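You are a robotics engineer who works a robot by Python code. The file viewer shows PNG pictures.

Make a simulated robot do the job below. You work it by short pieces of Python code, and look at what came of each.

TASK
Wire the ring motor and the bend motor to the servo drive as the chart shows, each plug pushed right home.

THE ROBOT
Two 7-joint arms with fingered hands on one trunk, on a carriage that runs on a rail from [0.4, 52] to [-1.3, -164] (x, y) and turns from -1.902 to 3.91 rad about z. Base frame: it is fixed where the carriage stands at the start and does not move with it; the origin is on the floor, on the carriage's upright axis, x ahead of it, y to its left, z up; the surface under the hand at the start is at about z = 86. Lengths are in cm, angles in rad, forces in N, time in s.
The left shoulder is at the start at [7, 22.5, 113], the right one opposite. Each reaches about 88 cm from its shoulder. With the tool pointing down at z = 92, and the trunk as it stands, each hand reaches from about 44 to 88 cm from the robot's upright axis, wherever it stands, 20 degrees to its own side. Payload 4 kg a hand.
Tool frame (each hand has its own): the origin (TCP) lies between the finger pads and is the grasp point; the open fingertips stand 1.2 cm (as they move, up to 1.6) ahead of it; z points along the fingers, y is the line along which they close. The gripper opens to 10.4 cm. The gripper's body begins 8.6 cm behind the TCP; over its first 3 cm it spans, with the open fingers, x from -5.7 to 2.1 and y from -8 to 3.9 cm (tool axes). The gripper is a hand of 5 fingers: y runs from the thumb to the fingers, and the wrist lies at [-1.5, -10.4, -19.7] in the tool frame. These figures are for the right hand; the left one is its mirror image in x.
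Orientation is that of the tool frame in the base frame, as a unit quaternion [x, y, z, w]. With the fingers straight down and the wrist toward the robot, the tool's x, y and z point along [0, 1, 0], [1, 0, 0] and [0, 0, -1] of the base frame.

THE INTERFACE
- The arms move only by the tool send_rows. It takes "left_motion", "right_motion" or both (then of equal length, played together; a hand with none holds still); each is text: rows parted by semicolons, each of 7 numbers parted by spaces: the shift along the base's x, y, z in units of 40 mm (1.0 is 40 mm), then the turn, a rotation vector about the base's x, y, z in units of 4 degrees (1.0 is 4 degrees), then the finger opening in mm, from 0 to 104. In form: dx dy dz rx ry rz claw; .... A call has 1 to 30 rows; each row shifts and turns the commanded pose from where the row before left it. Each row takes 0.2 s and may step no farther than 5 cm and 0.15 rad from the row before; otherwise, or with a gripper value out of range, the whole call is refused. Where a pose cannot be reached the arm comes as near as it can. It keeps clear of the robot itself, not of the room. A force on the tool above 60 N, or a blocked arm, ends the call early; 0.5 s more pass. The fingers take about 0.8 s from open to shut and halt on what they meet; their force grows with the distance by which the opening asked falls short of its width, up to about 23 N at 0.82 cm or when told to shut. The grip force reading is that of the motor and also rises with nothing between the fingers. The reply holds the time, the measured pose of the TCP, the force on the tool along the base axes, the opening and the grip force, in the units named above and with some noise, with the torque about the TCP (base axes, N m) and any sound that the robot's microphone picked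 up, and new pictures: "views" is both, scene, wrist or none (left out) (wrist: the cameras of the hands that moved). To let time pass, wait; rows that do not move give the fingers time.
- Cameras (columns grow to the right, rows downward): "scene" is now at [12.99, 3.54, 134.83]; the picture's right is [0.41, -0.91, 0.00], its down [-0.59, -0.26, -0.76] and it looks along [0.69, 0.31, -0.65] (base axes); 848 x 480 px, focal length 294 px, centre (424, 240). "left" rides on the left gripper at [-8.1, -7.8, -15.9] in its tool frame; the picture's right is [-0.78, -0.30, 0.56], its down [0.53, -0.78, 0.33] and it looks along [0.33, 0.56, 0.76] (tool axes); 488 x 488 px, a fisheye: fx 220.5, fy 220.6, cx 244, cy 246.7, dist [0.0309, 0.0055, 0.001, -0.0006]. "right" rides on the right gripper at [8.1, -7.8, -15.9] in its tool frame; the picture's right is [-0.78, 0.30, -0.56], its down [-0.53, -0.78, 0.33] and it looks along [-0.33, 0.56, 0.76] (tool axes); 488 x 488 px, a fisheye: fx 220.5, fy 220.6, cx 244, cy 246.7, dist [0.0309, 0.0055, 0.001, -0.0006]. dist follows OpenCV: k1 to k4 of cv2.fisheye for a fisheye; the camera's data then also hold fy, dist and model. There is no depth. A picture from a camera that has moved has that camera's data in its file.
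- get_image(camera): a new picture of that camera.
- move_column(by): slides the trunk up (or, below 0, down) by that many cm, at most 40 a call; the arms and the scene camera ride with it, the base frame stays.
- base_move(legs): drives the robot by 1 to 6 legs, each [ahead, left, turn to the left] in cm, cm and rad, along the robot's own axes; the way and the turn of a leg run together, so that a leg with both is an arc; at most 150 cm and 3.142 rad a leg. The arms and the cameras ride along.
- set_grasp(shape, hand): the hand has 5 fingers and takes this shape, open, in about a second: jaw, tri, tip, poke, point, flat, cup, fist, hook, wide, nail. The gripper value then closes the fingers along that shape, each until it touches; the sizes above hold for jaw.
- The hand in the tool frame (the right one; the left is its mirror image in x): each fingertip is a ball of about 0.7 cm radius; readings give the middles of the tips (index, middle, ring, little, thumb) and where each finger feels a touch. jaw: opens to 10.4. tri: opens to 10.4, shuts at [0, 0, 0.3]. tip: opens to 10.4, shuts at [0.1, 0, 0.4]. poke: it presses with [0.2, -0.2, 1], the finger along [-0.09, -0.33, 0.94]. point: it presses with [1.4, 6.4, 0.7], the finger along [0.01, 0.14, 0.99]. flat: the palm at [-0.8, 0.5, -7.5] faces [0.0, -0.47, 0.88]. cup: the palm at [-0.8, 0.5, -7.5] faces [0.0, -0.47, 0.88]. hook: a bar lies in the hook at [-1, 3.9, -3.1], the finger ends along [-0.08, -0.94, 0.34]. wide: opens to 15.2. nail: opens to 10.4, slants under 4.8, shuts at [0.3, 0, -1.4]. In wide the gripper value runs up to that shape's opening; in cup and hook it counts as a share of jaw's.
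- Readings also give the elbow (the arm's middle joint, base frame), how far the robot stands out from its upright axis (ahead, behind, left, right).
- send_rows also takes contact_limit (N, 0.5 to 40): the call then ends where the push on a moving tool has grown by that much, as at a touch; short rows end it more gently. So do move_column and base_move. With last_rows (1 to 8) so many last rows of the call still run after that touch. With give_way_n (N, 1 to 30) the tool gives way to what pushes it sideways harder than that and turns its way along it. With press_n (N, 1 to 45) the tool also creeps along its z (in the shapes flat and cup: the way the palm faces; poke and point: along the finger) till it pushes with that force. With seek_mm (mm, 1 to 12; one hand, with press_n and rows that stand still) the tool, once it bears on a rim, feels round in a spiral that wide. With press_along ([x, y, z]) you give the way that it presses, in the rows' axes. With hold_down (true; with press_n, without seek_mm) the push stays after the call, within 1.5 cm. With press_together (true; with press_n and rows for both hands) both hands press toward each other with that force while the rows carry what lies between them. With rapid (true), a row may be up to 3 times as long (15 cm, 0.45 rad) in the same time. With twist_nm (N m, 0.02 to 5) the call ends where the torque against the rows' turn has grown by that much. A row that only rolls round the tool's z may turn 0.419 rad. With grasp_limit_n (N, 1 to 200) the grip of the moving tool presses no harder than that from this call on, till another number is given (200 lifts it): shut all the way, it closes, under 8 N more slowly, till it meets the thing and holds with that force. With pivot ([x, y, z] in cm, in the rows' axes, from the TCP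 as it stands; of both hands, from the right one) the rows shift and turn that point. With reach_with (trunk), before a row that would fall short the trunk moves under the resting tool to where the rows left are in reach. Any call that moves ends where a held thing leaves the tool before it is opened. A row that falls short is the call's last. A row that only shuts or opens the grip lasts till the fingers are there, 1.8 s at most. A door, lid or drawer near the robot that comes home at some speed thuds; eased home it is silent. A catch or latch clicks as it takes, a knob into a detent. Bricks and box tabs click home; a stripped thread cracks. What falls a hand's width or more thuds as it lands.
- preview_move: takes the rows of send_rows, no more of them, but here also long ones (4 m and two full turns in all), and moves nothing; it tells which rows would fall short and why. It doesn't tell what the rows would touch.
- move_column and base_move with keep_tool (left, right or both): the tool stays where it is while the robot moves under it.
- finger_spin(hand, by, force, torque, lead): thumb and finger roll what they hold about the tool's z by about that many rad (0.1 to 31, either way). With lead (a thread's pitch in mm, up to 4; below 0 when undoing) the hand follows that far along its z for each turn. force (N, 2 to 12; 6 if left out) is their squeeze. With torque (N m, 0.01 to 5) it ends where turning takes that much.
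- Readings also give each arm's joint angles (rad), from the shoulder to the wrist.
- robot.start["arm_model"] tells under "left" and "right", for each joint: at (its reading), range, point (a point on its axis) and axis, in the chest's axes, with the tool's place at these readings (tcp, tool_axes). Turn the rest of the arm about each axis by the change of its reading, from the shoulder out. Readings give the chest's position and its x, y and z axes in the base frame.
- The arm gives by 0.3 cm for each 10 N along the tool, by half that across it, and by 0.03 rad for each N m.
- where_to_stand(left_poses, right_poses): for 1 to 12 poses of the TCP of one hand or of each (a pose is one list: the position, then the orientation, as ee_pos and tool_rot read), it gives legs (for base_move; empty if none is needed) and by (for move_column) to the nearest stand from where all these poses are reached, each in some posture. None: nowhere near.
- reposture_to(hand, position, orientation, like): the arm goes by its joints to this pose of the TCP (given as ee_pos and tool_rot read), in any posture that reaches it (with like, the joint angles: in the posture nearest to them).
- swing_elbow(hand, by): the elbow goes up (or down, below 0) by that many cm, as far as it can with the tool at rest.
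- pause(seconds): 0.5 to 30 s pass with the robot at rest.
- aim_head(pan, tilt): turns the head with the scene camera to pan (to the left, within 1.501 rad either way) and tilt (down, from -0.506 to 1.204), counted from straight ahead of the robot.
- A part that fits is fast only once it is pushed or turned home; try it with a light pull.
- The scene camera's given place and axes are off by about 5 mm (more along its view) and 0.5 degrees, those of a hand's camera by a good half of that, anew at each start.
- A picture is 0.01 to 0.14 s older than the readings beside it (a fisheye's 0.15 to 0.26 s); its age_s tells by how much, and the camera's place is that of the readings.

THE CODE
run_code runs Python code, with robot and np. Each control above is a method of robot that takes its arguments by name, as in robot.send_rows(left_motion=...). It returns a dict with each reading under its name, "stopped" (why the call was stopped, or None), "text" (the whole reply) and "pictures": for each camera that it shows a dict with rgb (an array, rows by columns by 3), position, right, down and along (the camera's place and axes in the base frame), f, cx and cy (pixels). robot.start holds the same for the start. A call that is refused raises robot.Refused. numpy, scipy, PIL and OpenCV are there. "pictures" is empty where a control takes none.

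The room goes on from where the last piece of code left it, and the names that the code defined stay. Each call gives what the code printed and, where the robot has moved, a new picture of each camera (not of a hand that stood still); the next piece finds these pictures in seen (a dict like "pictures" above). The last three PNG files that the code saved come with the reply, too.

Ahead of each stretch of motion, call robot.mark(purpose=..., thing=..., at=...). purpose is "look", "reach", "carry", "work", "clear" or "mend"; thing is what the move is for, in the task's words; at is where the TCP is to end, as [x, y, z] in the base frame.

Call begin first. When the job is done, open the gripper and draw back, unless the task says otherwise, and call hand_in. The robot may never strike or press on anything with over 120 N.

Request:
begin()

```text
The code runs in /workdir/runs/start0.
clock: 0.0
left_ee_pos: [26.56, 36.49, 125.26]
left_tool_rot: [0.707, 0.707, 0.0, 0.0]
left_ft_force: [0.3, 0.0, -1.0]
left_torque: [-0.01, 0.0, -0.06]
left_width: 10.38
left_grip_force: 0.0
left_shape: jaw
left_fingertips: [[-0.58, 5.83, 0.28], [1.17, 5.92, 0.34], [2.74, 6.01, 0.03], [4.32, 5.71, -1.82], [0.08, -5.91, 0.21]]
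left_joint angles: [0.86, 1.988, 0.211, 2.091, 2.149, -1.717, 0.562]
left_elbow: [-2.49, 53.5, 123.61]
right_ee_pos: [49.04, 2.9, 119.66]
right_tool_rot: [0.707, 0.707, 0.0, 0.0]
right_ft_force: [0.0, -0.7, 0.8]
right_torque: [-0.03, -0.01, -0.03]
right_width: 10.36
right_grip_force: 0.0
right_shape: jaw
right_fingertips: [[0.6, 5.84, 0.37], [-1.08, 5.88, 0.4], [-2.85, 5.86, 0.01], [-4.32, 5.78, -1.87], [0.01, -5.95, 0.19]]
right_joint angles: [2.026, 0.237, -1.279, 1.658, -1.74, 1.829, -1.77]
right_elbow: [36.99, -28.76, 128.27]
trunk travel left (down, up): [-62.5, 31.5]
robot x, y, heading: [0.1, 0.11, 0.001]
stands out: [56.6, 22.8, 74.1, 186.1]
chest position: [0.07, 0.03, 113.11]
chest axes: [[1.0, 0.0, 0.0], [0.0, 1.0, 0.0], [0.0, 0.0, 1.0]]
head pan, tilt: [0.417, 0.707]
at 0 s; pictures: scene, right, left
```

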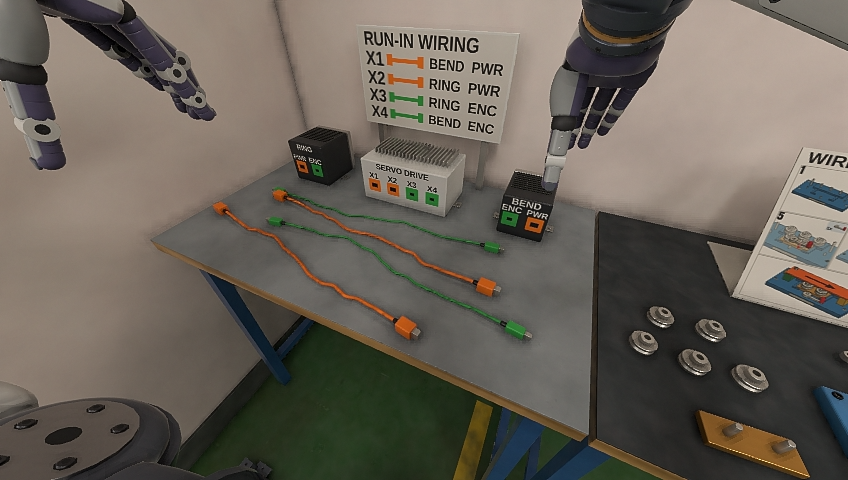

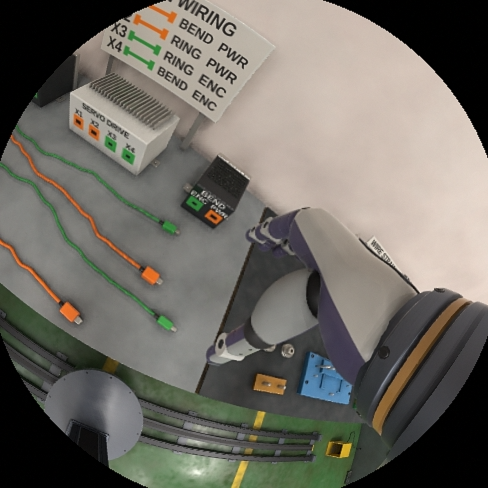

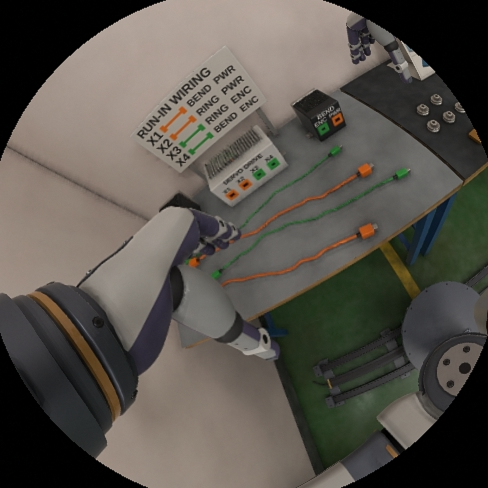

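```python
import numpy as np, cv2, os
from PIL import Image
print(robot.start.keys())
print(robot.start['text'] if 'text' in robot.start else '')
for k,p in robot.start['pictures'].items():
    print(k,{a:(b if a!='rgb' else b.shape) for a,b in p.items()})
print(robot.start['arm_model'])
print([m for m in dir(robot) if not m.startswith('_')])
P0=robot.start['pictures']
def crop(p,x0,y0,x1,y1,s,name):
    im=Image.fromarray(p['rgb'] if isinstance(p,dict) else p).crop((x0,y0,x1,y1)).resize((int((x1-x0)*s),int((y1-y0)*s)),Image.BICUBIC)
    im.save(name)
crop(P0['scene'],190,100,570,360,4,'a.png')
```

```text
dict_keys(['stopped', 'text', 'clock', 'left_ee_pos', 'left_tool_rot', 'left_ft_force', 'left_torque', 'left_width', 'left_grip_force', 'left_shape', 'left_fingertips', 'left_joint angles', 'left_elbow', 'right_ee_pos', 'right_tool_rot', 'right_ft_force', 'right_torque', 'right_width', 'right_grip_force', 'right_shape', 'right_fingertips', 'right_joint angles', 'right_elbow', 'trunk travel left (down, up)', 'robot x, y, heading', 'stands out', 'chest position', 'chest axes', 'head pan, tilt', 'pictures', 'arm_model'])
clock: 0.0
left_ee_pos: [26.56, 36.49, 125.26]
left_tool_rot: [0.707, 0.707, 0.0, 0.0]
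left_ft_force: [0.3, 0.0, -1.0]
left_torque: [-0.01, 0.0, -0.06]
left_width: 10.38
left_grip_force: 0.0
left_shape: jaw
left_fingertips: [[-0.58, 5.83, 0.28], [1.17, 5.92, 0.34], [2.74, 6.01, 0.03], [4.32, 5.71, -1.82], [0.08, -5.91, 0.21]]
left_joint angles: [0.86, 1.988, 0.211, 2.091, 2.149, -1.717, 0.562]
left_elbow: [-2.49, 53.5, 123.61]
right_ee_pos: [49.04, 2.9, 119.66]
right_tool_rot: [0.707, 0.707, 0.0, 0.0]
right_ft_force: [0.0, -0.7, 0.8]
right_torque: [-0.03, -0.01, -0.03]
right_width: 10.36
right_grip_force: 0.0
right_shape: jaw
right_fingertips: [[0.6, 5.84, 0.37], [-1.08, 5.88, 0.4], [-2.85, 5.86, 0.01], [-4.32, 5.78, -1.87], [0.01, -5.95, 0.19]]
right_joint angles: [2.026, 0.237, -1.279, 1.658, -1.74, 1.829, -1.77]
right_elbow: [36.99, -28.76, 128.27]
trunk travel left (down, up): [-62.5, 31.5]
robot x, y, heading: [0.1, 0.11, 0.001]
stands out: [56.6, 22.8, 74.1, 186.1]
chest position: [0.07, 0.03, 113.11]
chest axes: [[1.0, 0.0, 0.0], [0.0, 1.0, 0.0], [0.0, 0.0, 1.0]]
head pan, tilt: [0.417, 0.707]
scene {'position': array([ 12.99,   3.54, 134.83]), 'right': array([ 0.4059, -0.9139,  0.    ]), 'down': array([-0.5936, -0.2636, -0.7603]), 'along': array([ 0.6949,  0.3086, -0.6495]), 'f': 294.5, 'cx': 424.0, 'cy': 240.0, 'age_s': 0.052, 'rgb': (480, 848, 3)}
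right {'position': array([ 41.07,  10.93, 135.6 ]), 'right': array([ 0.2964, -0.7764,  0.5562]), 'down': array([-0.7766, -0.5349, -0.3328]), 'along': array([ 0.5558, -0.3333, -0.7615]), 'f': 220.5, 'cx': 244.0, 'cy': 246.7, 'fy': 220.6, 'dist': array([ 0.0309,  0.0055,  0.001 , -0.0006]), 'model': 'fisheye', 'age_s': 0.189, 'rgb': (488, 488, 3)}
left {'position': array([ 18.71,  28.39, 141.01]), 'right': array([-0.2962, -0.776 , -0.5569]), 'down': array([-0.7764,  0.5352, -0.3328]), 'along': array([ 0.5563,  0.3338, -0.761 ]), 'f': 220.5, 'cx': 244.0, 'cy': 246.7, 'fy': 220.6, 'dist': array([ 0.0309,  0.0055,  0.001 , -0.0006]), 'model': 'fisheye', 'age_s': 0.193, 'rgb': (488, 488, 3)}
{'left': {'at': [0.8601, 1.98793, 0.21136, 2.09038, 2.14798, -1.71775, 0.56287], 'range': [[-1.15192, 2.96706], [-0.40143, 2.56563], [-2.56563, 2.56563], [0.03491, 2.51327], [-2.86234, 2.86234], [-2.00713, 2.00713], [-3.00197, 3.00197]], 'point': [[7.0, 15.5, 0.0], [7.0, 22.5, 0.0], [3.86, 31.82, 2.7], [-2.46, 53.41, 10.72], [3.44, 49.51, 18.39], [16.06, 38.03, 31.9], [19.37, 38.03, 27.51]], 'axis': [[0.0, -1.0, 0.0], [0.6524, 0.0, 0.7579], [0.3071, -0.9142, -0.2643], [0.8143, 0.3962, -0.4241], [-0.58, 0.5277, -0.6207], [-0.4258, -0.8459, -0.3212], [-0.6021, -0.0001, 0.7984]], 'slides': [False, False, False, False, False, False, False], 'tcp': [26.51, 36.53, 12.18], 'tool_axes': [[-0.0003, 1.0, -0.0001], [1.0, 0.0003, 0.0004], [0.0004, -0.0001, -1.0]]}, 'right': {'at': [2.02615, 0.23771, -1.27915, 1.65824, -1.73922, 1.82841, -1.76994], 'range': [[-1.15192, 2.96706], [-0.40143, 2.56563], [-2.56563, 2.56563], [0.03491, 2.51327], [-2.86234, 2.86234], [-2.00713, 2.00713], [-3.00197, 3.00197]], 'point': [[7.0, -15.5, 0.0], [7.0, -22.5, 0.0], [15.9, -24.9, 4.36], [36.83, -28.64, 15.25], [38.57,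 -19.24, 19.43], [38.56, 1.38, 26.36], [41.87, 1.38, 21.97]], 'axis': [[0.0, -1.0, 0.0], [0.4398, 0.0, -0.8981], [0.8728, -0.2354, 0.4275], [-0.482, -0.2794, 0.8304], [-0.0005, 0.9479, 0.3186], [-0.7829, 0.1979, -0.5898], [0.6017, -0.0001, -0.7987]], 'slides': [False, False, False, False, False, False, False], 'tcp': [49.01, 2.88, 6.63], 'tool_axes': [[0.0001, 1.0, 0.0], [1.0, -0.0001, -0.0001], [-0.0001, 0.0, -1.0]]}}
['Refused', 'start']
at 0 s; pictures: a.png
```

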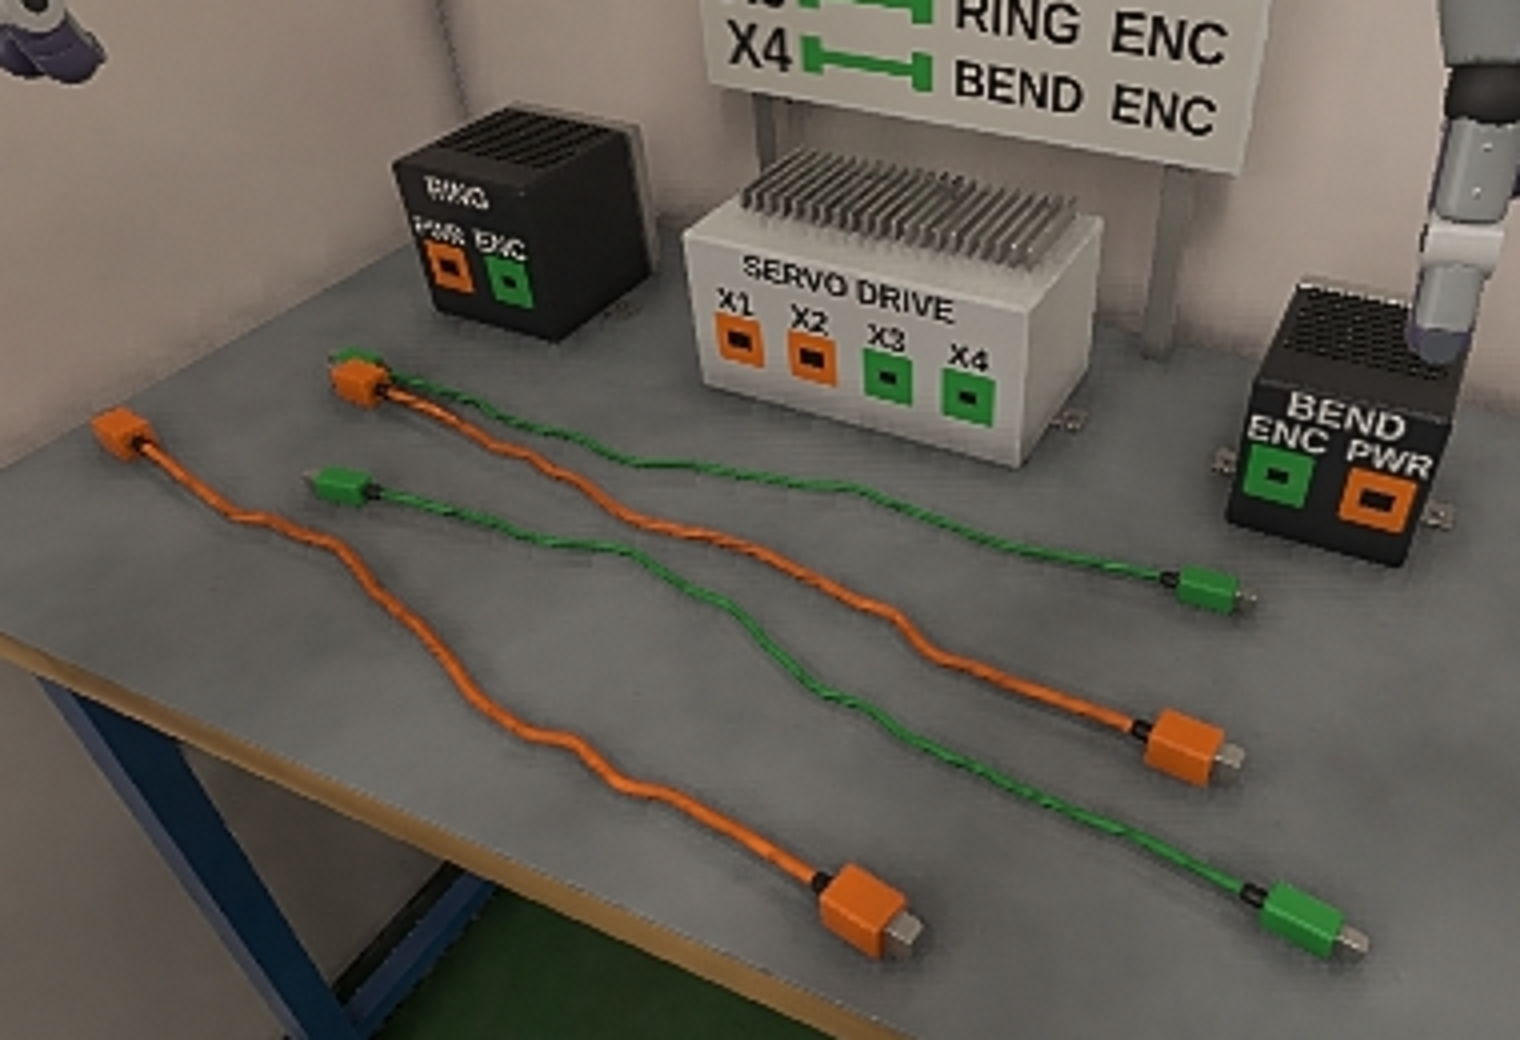

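```python
from scipy.spatial.transform import Rotation as Rot
from scipy.optimize import least_squares
def ray(p,u,v):
    x=(u-p['cx'])/p['f']; y=(v-p['cy'])/p.get('fy',p['f'])
    if p.get('model')=='fisheye':
        td=np.hypot(x,y); k=p['dist']; t=td
        for _ in range(20):
            t=td/(1+k[0]*t**2+k[1]*t**4+k[2]*t**6+k[3]*t**8)
        d=np.array([np.sin(t)*x/max(td,1e-9),np.sin(t)*y/max(td,1e-9),np.cos(t)])
    else:
        d=np.array([x,y,1.]); d/=np.linalg.norm(d)
    return np.array(p['position'],float), d[0]*p['right']+d[1]*p['down']+d[2]*p['along']
def proj(p,X):
    X=np.atleast_2d(np.array(X,float))-p['position']
    a=X@p['right'];b=X@p['down'];c=X@p['along']
    if p.get('model')=='fisheye':
        r=np.hypot(a,b);t=np.arctan2(r,c);k=p['dist']
        td=t*(1+k[0]*t**2+k[1]*t**4+k[2]*t**6+k[3]*t**8)
        out=np.stack([p['cx']+p['f']*td*a/np.maximum(r,1e-9),p['cy']+p['fy']*td*b/np.maximum(r,1e-9)],1)
    else: out=np.stack([p['cx']+p['f']*a/c,p['cy']+p['f']*b/c],1)
    return out[0] if len(out)==1 else out
def onz(p,u,v,z):
    o,d=ray(p,u,v); return o+d*(z-o[2])/d[2]
def tri(obs):
    A=np.zeros((3,3));b=np.zeros(3)
    for p,u,v in obs:
        o,d=ray(p,u,v);M=np.eye(3)-np.outer(d,d);A+=M;b+=M@o
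    X=np.linalg.solve(A,b)
    return X,[np.round(proj(p,X)-[u,v],1) for p,u,v in obs]
def avg(cam,n=8):
    ps=[robot.get_image(camera=cam)['pictures'][cam] for _ in range(n)]
    p=dict(ps[-1]); p['rgb']=np.mean([q['rgb'].astype(float) for q in ps],0).round().astype(np.uint8)
    for k in ['position','right','down','along']: p[k]=np.mean([q[k] for q in ps],0)
    return p
np.set_printoptions(precision=2,suppress=True,linewidth=150)
A0={c:avg(c) for c in ['scene','left','right']}
crop(A0['scene'],190,100,570,360,4,'a.png')
crop(A0['right'],0,60,260,350,4,'b.png')
crop(A0['left'],170,70,430,310,4,'c.png')
```

```text
at 0 s; pictures: a.png, b.png, c.png
```

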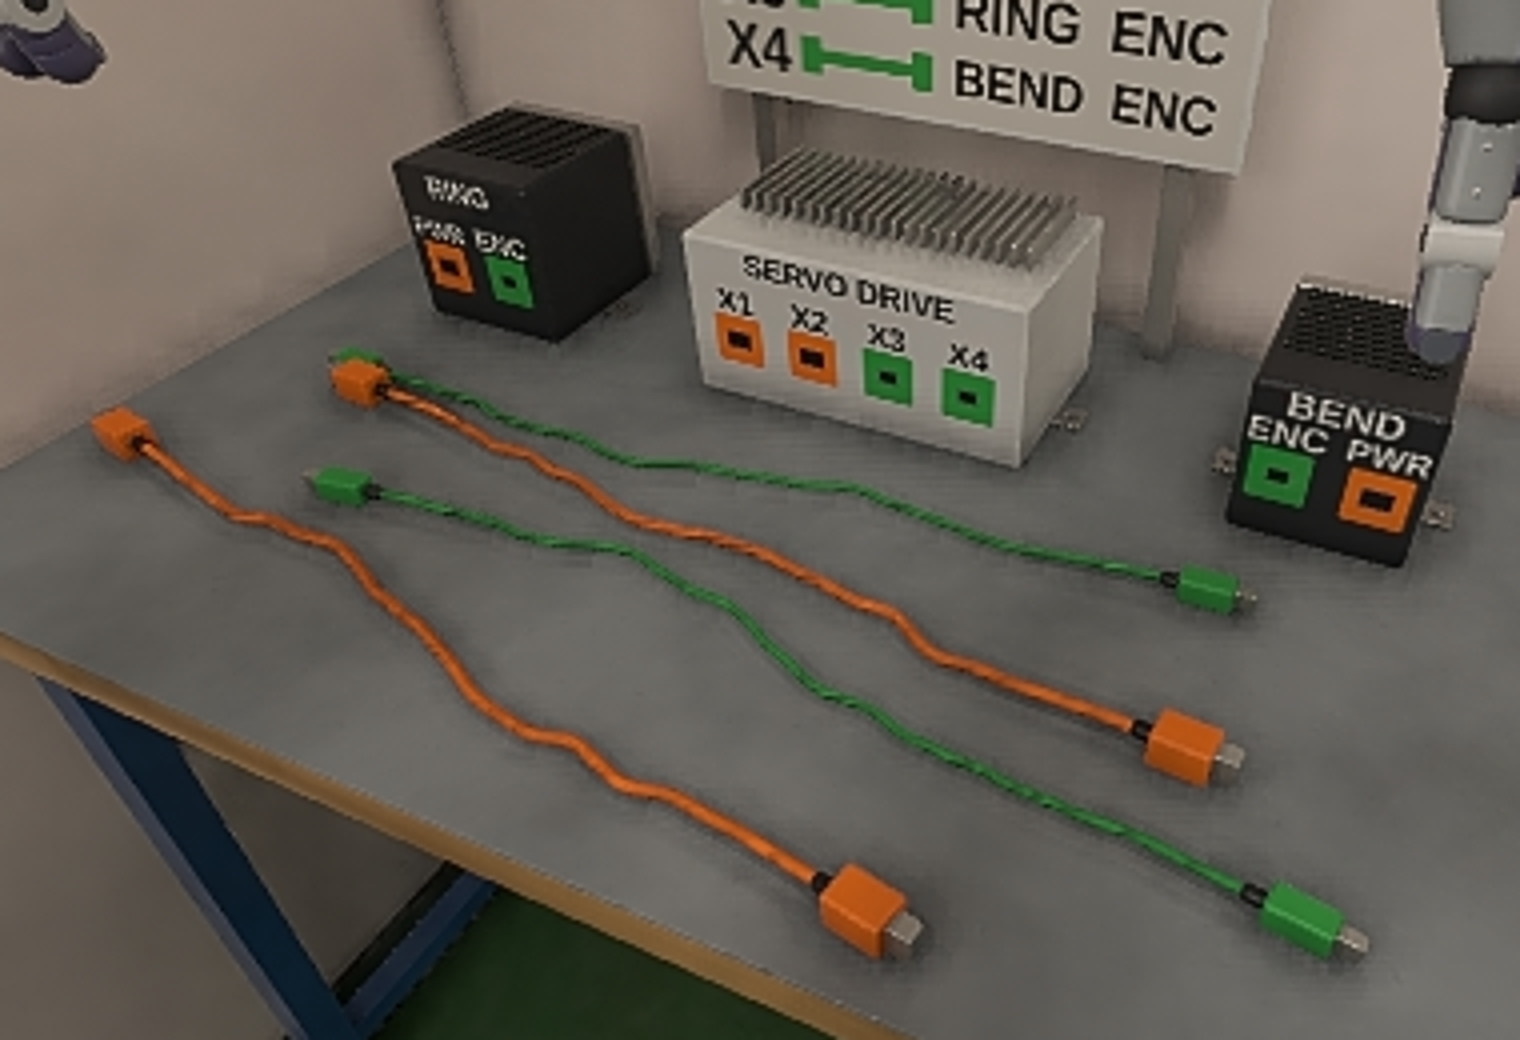

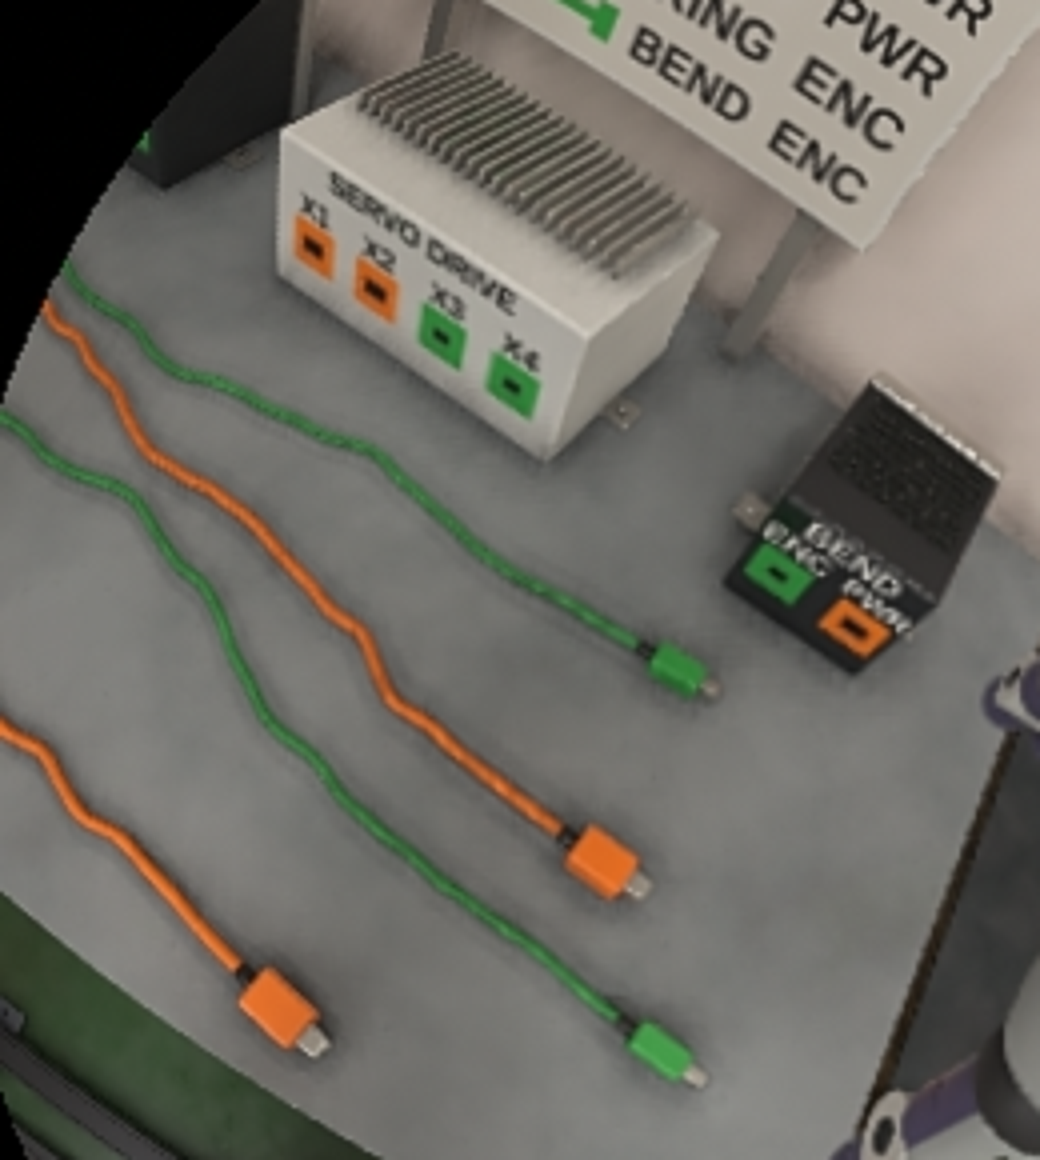

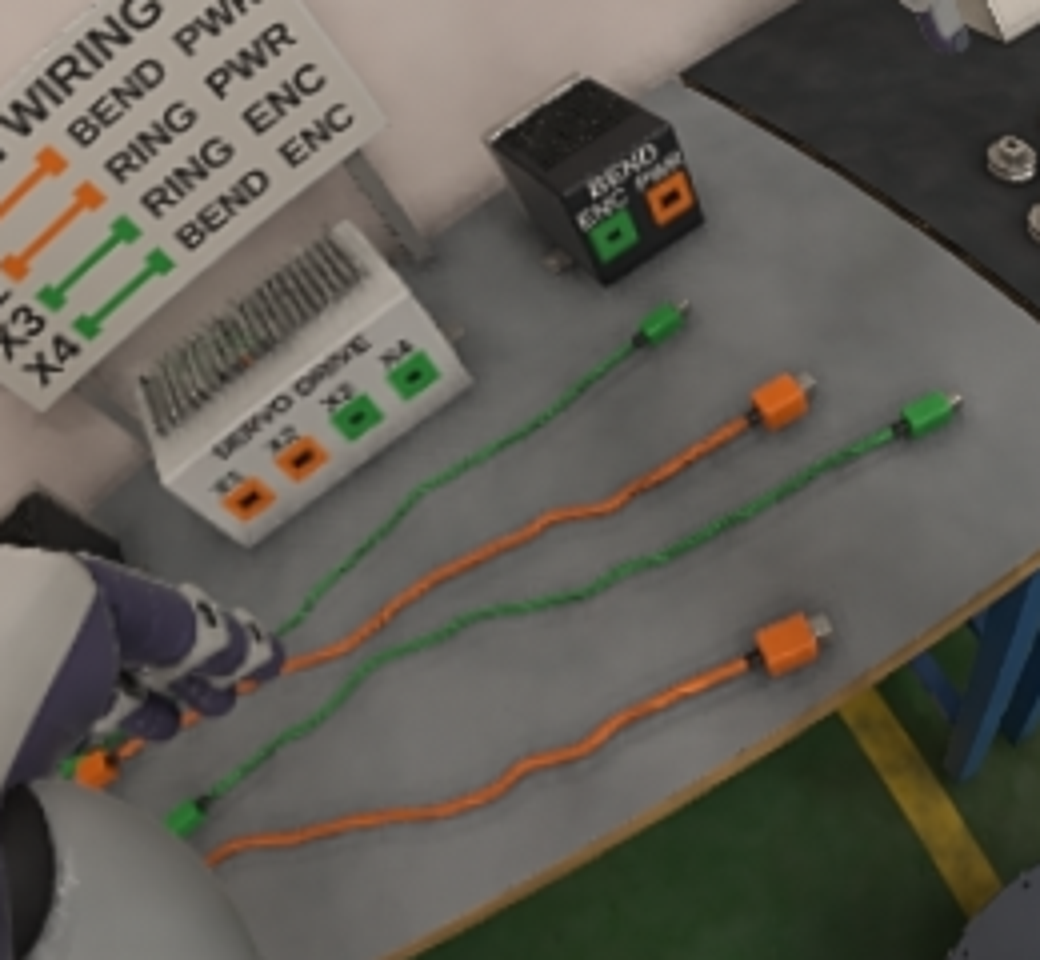

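```python
S=lambda X,Y:(A0['scene'],190+X/4,100+Y/4)
R_=lambda X,Y:(A0['right'],0+X/4,60+Y/4)
L_=lambda X,Y:(A0['left'],170+X/4,70+Y/4)
pts={'X1':[S(740,340),R_(314,246),L_(250,500)],
'X2':[S(812,357),R_(376,290),L_(303,459)],
'X3':[S(888,377),R_(441,337),L_(358,417)],
'X4':[S(968,398),R_(512,386),L_(414,376)],
'BE':[S(1277,476),R_(778,573),L_(614,236)],
'BP':[S(1377,500),R_(856,629),L_(670,200)],
'g1':[S(1208,589),R_(678,671),L_(662,323)],
'o1':[S(1185,747),R_(603,862),L_(781,402)],
'g2':[S(1302,919),R_(661,1052),L_(928,415)],
'o2':[S(863,910),R_(279,1010),L_(787,645)],
'drv_br':[S(1020,467),R_(546,461),L_(472,381)],
'drv_bl':[S(704,383),R_(279,274),L_(247,547)],
'drv_tl':[S(684,233),R_(282,131),L_(160,481)],
'drv_tr':[S(1030,312),R_(585,335),L_(409,296)],
'bend_bl':[S(1228,520),R_(725,580),L_(606,284)],
'bend_br':[S(1402,567),R_(855,675),L_(705,222)],
'g2L':[S(342,486),L_(184,818)],
'o1L':[S(359,383),L_(97,769)],
'ring_br':[S(555,342),R_(164,190)],
}
W={}
for k,o in pts.items():
    X,r=tri(o);W[k]=X;print(k,X,r)
zt=86
for k,(X,Y,z) in dict(RP=(449,266,90.5),RE=(510,282,90.5),rbl=(438,311,86),rbr=(555,342,86),rbb=(652,272,86),g1L=(358,358,87),o1L=(359,383,87),o2L=(121,433,87),g2L=(342,486,87)).items():
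    print(k,onz(*S(X,Y),z))
for uv in [(150,240),(588,437),(597,212),(300,163)]:
    print(onz(A0['scene'],*uv,86))
```

```text
X1 [76.08 47.15 91.55] [array([-0.1, -0.3]), array([0.1, 0.2]), array([0. , 0.1])]
X2 [75.99 41.16 91.58] [array([-0.1, -0.2]), array([ 0.1, -0. ]), array([0.1, 0.1])]
X3 [75.88 35.19 91.56] [array([-0.3, -0.4]), array([ 0.3, -0.1]), array([0.3, 0.3])]
X4 [76.14 29.33 91.23] [array([-0.4, -0.4]), array([ 0.5, -0.1]), array([0.4, 0.3])]
BE [76.45  8.34 90.7 ] [array([-0.5, -0.3]), array([ 0.6, -0.3]), array([0.5, 0.4])]
BP [76.52  2.2  90.53] [array([-0.5,  0.1]), array([ 0.2, -0.7]), array([0.6, 0. ])]
g1 [68.51 10.18 87.07] [array([-0.3, -0.6]), array([ 0.5, -0.3]), array([0.6, 0.6])]
o1 [55.57  8.2  87.23] [array([-0.3, -0.7]), array([ 0.5, -0.3]), array([0.6, 0.6])]
g2 [47.92  0.63 86.96] [array([-0.4, -0.9]), array([ 0.3, -0.7]), array([1. , 0.6])]
o2 [39.85 19.14 87.59] [array([ 0. , -1.3]), array([ 0.4, -0.6]), array([1., 1.])]
drv_br [76.43 25.52 86.44] [array([-0.7, -0.6]), array([ 0.8, -0.1]), array([0.6, 0.4])]
drv_bl [76.18 50.86 86.95] [array([ 0.2, -0.4]), array([ 0. , -0.4]), array([0.5, 0.4])]
drv_tl [76.29 50.88 98.99] [array([-0.2, -0.3]), array([ 0.3, -0.7]), array([0.7, 0.4])]
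drv_tr [76.61 25.66 98.16] [array([-1.4,  0.2]), array([1.1, 0.4]), array([ 0. , -0.4])]
bend_bl [76.74 10.79 86.32] [array([-0.4, -0.8]), array([0.7, 0.1]), array([0.4, 0.7])]
bend_br [76.73 -0.35 85.91] [array([-0.7, -0.2]), array([ 0.6, -0.3]), array([0.5, 0.3])]
g2L [54.21 64.58 88.16] [array([ 0.6, -0.7]), array([0.2, 0.7])]
o1L [63.58 72.04 88.84] [array([ 0.5, -0.6]), array([0.2, 0.6])]
ring_br [76.35 64.86 86.95] [array([0.3, 0.1]), array([-0.3, -0.1])]
RP [78.1  76.07 90.5 ]
RE [77.89 69.68 90.5 ]
rbl [77.8  78.53 86.  ]
rbr [77.62 66.21 86.  ]
rbb [91.16 66.04 86.  ]
g1L [68.04 77.45 87.  ]
o1L [65.29 74.66 87.  ]
o2L [53.28 85.23 87.  ]
g2L [54.92 66.02 87.  ]
[36.84 90.67 86.  ]
[ 35.08 -12.34  86.  ]
[ 96.72 -13.65  86.  ]
[86.57 86.13 86.  ]
at 0 s; pictures: none, as the robot has not moved
```

```python
sc=A0['scene']
crop(sc,0,0,848,480,2,'a.png')
crop(A0['left'],0,0,488,488,3,'b.png')
crop(A0['right'],0,0,488,488,3,'c.png')
```

```text
at 0 s; pictures: a.png, b.png, c.png
```

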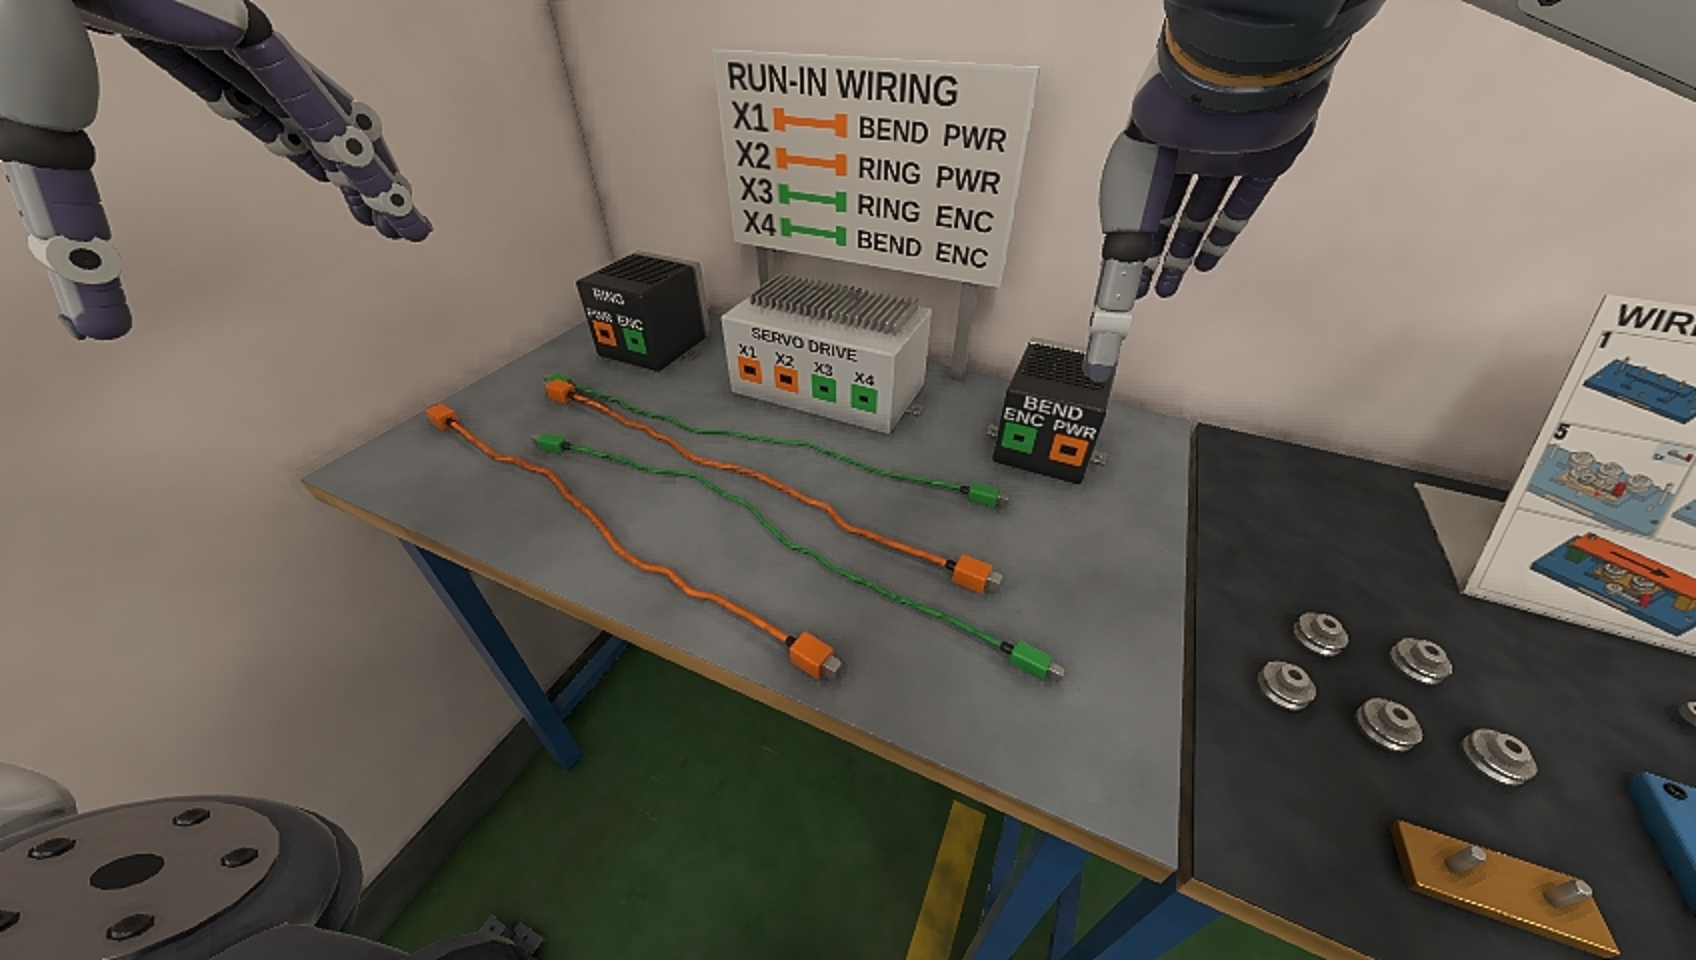

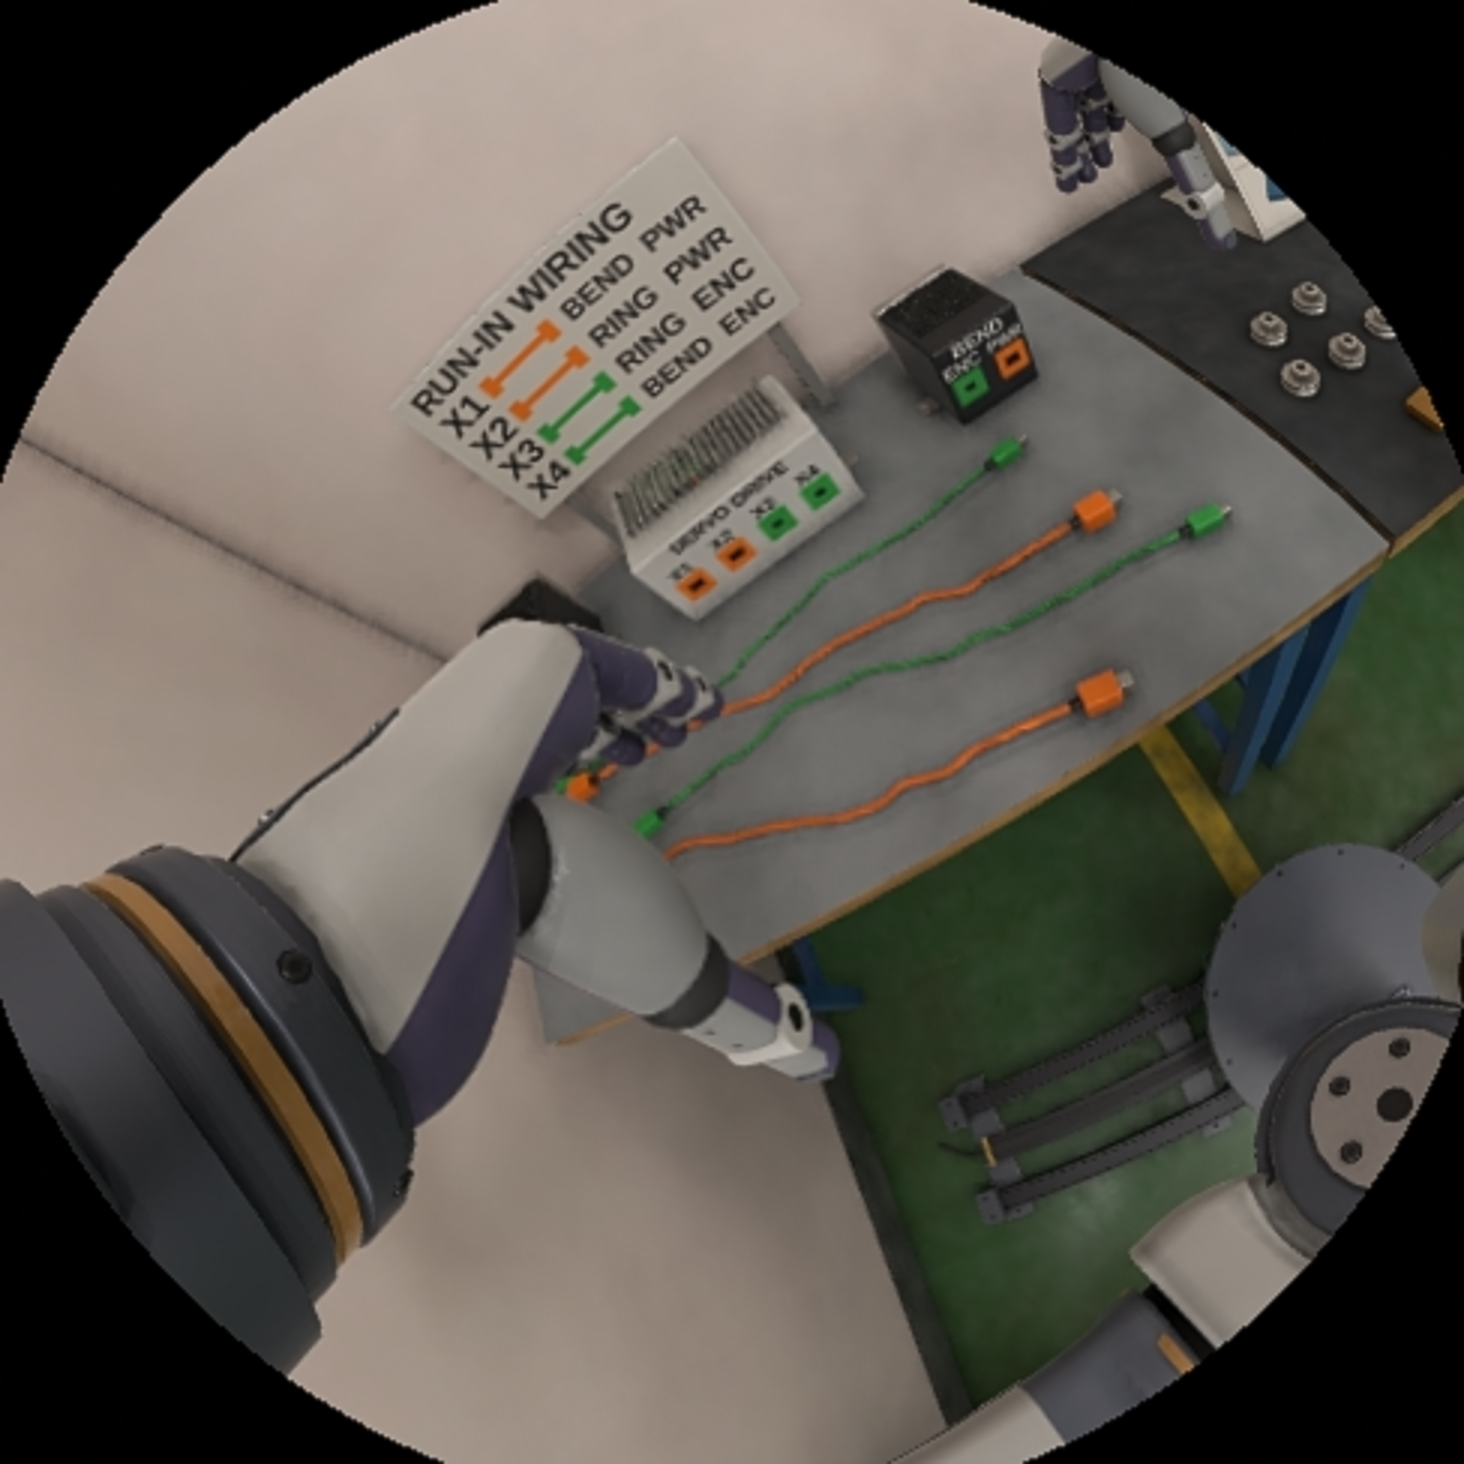

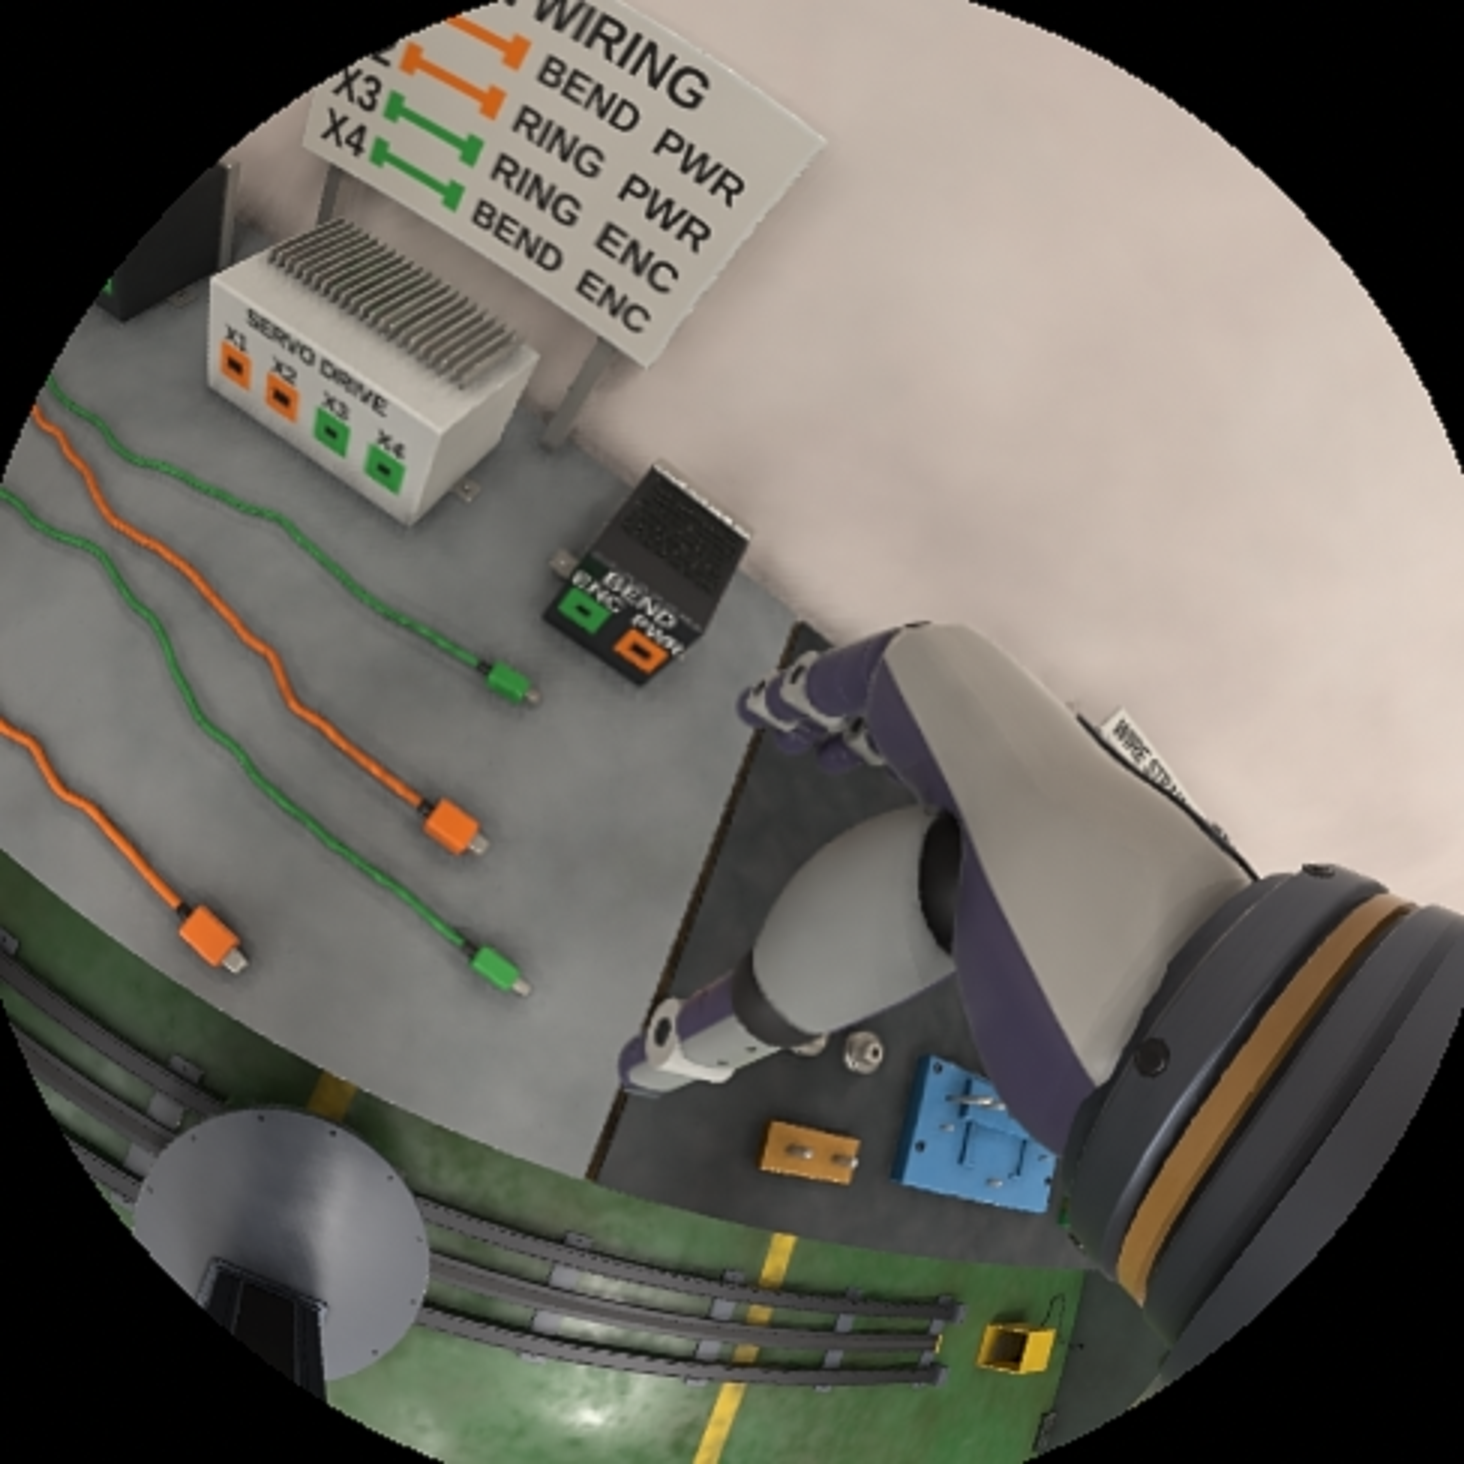

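```python
S2=lambda X,Y:(A0['scene'],X/2,Y/2)
L3=lambda X,Y:(A0['left'],X/3,Y/3)
R3=lambda X,Y:(A0['right'],X/3,Y/3)
print('table FL',tri([S2(301,482),L3(548,1043)]))
print('table FR',tri([S2(1178,868),L3(1387,541),R3(586,1178)]))
print('table BR',tri([S2(1195,423),L3(1021,267),R3(798,621)]))
print('chart',tri([S2(1039,66),L3(677,139),R3(828,141)]),tri([S2(999,287),L3(800,302),R3(649,368)]),tri([S2(735,241),L3(541,518),R3(302,146)]))
print('wall foot',onz(*S2(400,906),0),onz(*S2(545,758),0),onz(*L3(975,1410),0),onz(*L3(850,1090),0))
o,d=ray(*S2(550,5));o2,d2=ray(*L3(25,440))
t=np.linalg.solve(np.array([d[:2],-d2[:2]]).T,(o2-o)[:2]);print('corner',o+t[0]*d)
print('fins',tri([S2(899,335),R3(464,386)]), 'bend top',tri([S2(1006,388),L3(943,372),R3(579,561)]))
AM=robot.start['arm_model']
def fk(hand,q,full=False):
    m=AM[hand];R=np.eye(3);t=np.zeros(3);P=[];Ax=[]
    for i in range(7):
        p=np.array(m['point'][i]);a=np.array(m['axis'][i]);a=a/np.linalg.norm(a)
        P.append(R@p+t);Ax.append(R@a)
        Ri=cv2.Rodrigues(a*(q[i]-m['at'][i]))[0]
        t=t+R@(p-Ri@p);R=R@Ri
    T=R@np.array(m['tcp'])+t; RT=R@np.array(m['tool_axes']).T
    return (T,RT,np.array(P),np.array(Ax)) if full else (T,RT)
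def Rz(a): return Rot.from_euler('z',a).as_matrix()
def ik(hand,pos,Rm,base,q0,n=60,marg=0.08):
    # base=(y,heading,chestz)
    Rb=Rz(base[1]);c=np.array([0.008*base[0],base[0],base[2]])
    p=Rb.T@(np.array(pos)-c);Rd=Rb.T@Rm
    lo,hi=np.array(AM[hand]['range']).T;q=np.array(q0,float)
    for _ in range(n):
        T,RT,P,Ax=fk(hand,q,True)
        e=np.r_[(p-T)/30,cv2.Rodrigues(Rd@RT.T)[0].ravel()]
        if np.linalg.norm(e)<1e-4:break
        J=np.vstack([np.cross(Ax,T-P).T/30,Ax.T])
        dq=J.T@np.linalg.solve(J@J.T+2e-3*np.eye(6),e)
        dq*=min(1,0.4/np.abs(dq).max())
        q=np.clip(q+dq,lo+marg,hi-marg)
    T,RT,P,Ax=fk(hand,q,True)
    return q,np.linalg.norm(e),P@Rb.T+c
def toolR(hand,yaw,tilt):
    # yaw: heading of the plug's nose; tilt: fingers lean toward the nose
    n=np.array([np.cos(yaw),np.sin(yaw),0]);up=np.array([0,0,1.])
    z=-up*np.cos(tilt)+n*np.sin(tilt); f=n*np.cos(tilt)+up*np.sin(tilt)
    x=f if hand=='right' else -f
    return np.array([x,np.cross(z,x),z]).T
print(toolR('right',np.pi/2,0),toolR('left',-np.pi/2,0))
```

```text
table FL (array([36.46, 87.76, 87.35]), [array([ 1.9, -1.1]), array([0.2, 1.2])])
table FR (array([ 36.  , -12.41,  85.84]), [array([-0.7, -3.2]), array([1.9, 1.3]), array([ 0.1, -1.1])])
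table BR (array([ 97.48, -13.67,  85.78]), [array([-0.7, -0.3]), array([0.1, 0.4]), array([0.8, 0.2])])
chart (array([ 94.92,  16.71, 126.99]), [array([-0.9,  1.4]), array([-0.6, -1.2]), array([-0.4,  0.6])]) (array([ 94.63,  16.8 , 101.96]), [array([-0.2, -0.1]), array([0.4, 0.2]), array([ 0.3, -0.4])]) (array([ 93.56,  59.16, 102.76]), [array([-0.3,  0.1]), array([ 0.3, -0. ]), array([ 0.2, -0.4])])
wall foot [ 8.14 94.94  0.  ] [40.52 91.03  0.  ] [-55.33  92.88   0.  ] [24.58 93.72  0.  ]
corner [102.06  94.02 131.49]
fins (array([81.77, 27.02, 98.59]), [array([-1.3, -0.5]), array([1.2, 0.9])]) bend top (array([74.37, 11.09, 97.59]), [array([-2.3,  3. ]), array([-0.7, -2.7]), array([0. , 0.2])])
[[ 0.  1.  0.]
 [ 1. -0.  0.]
 [ 0.  0. -1.]] [[-0.  1.  0.]
 [ 1.  0. -0.]
 [-0.  0. -1.]]
at 0 s; pictures: none, as the robot has not moved
```

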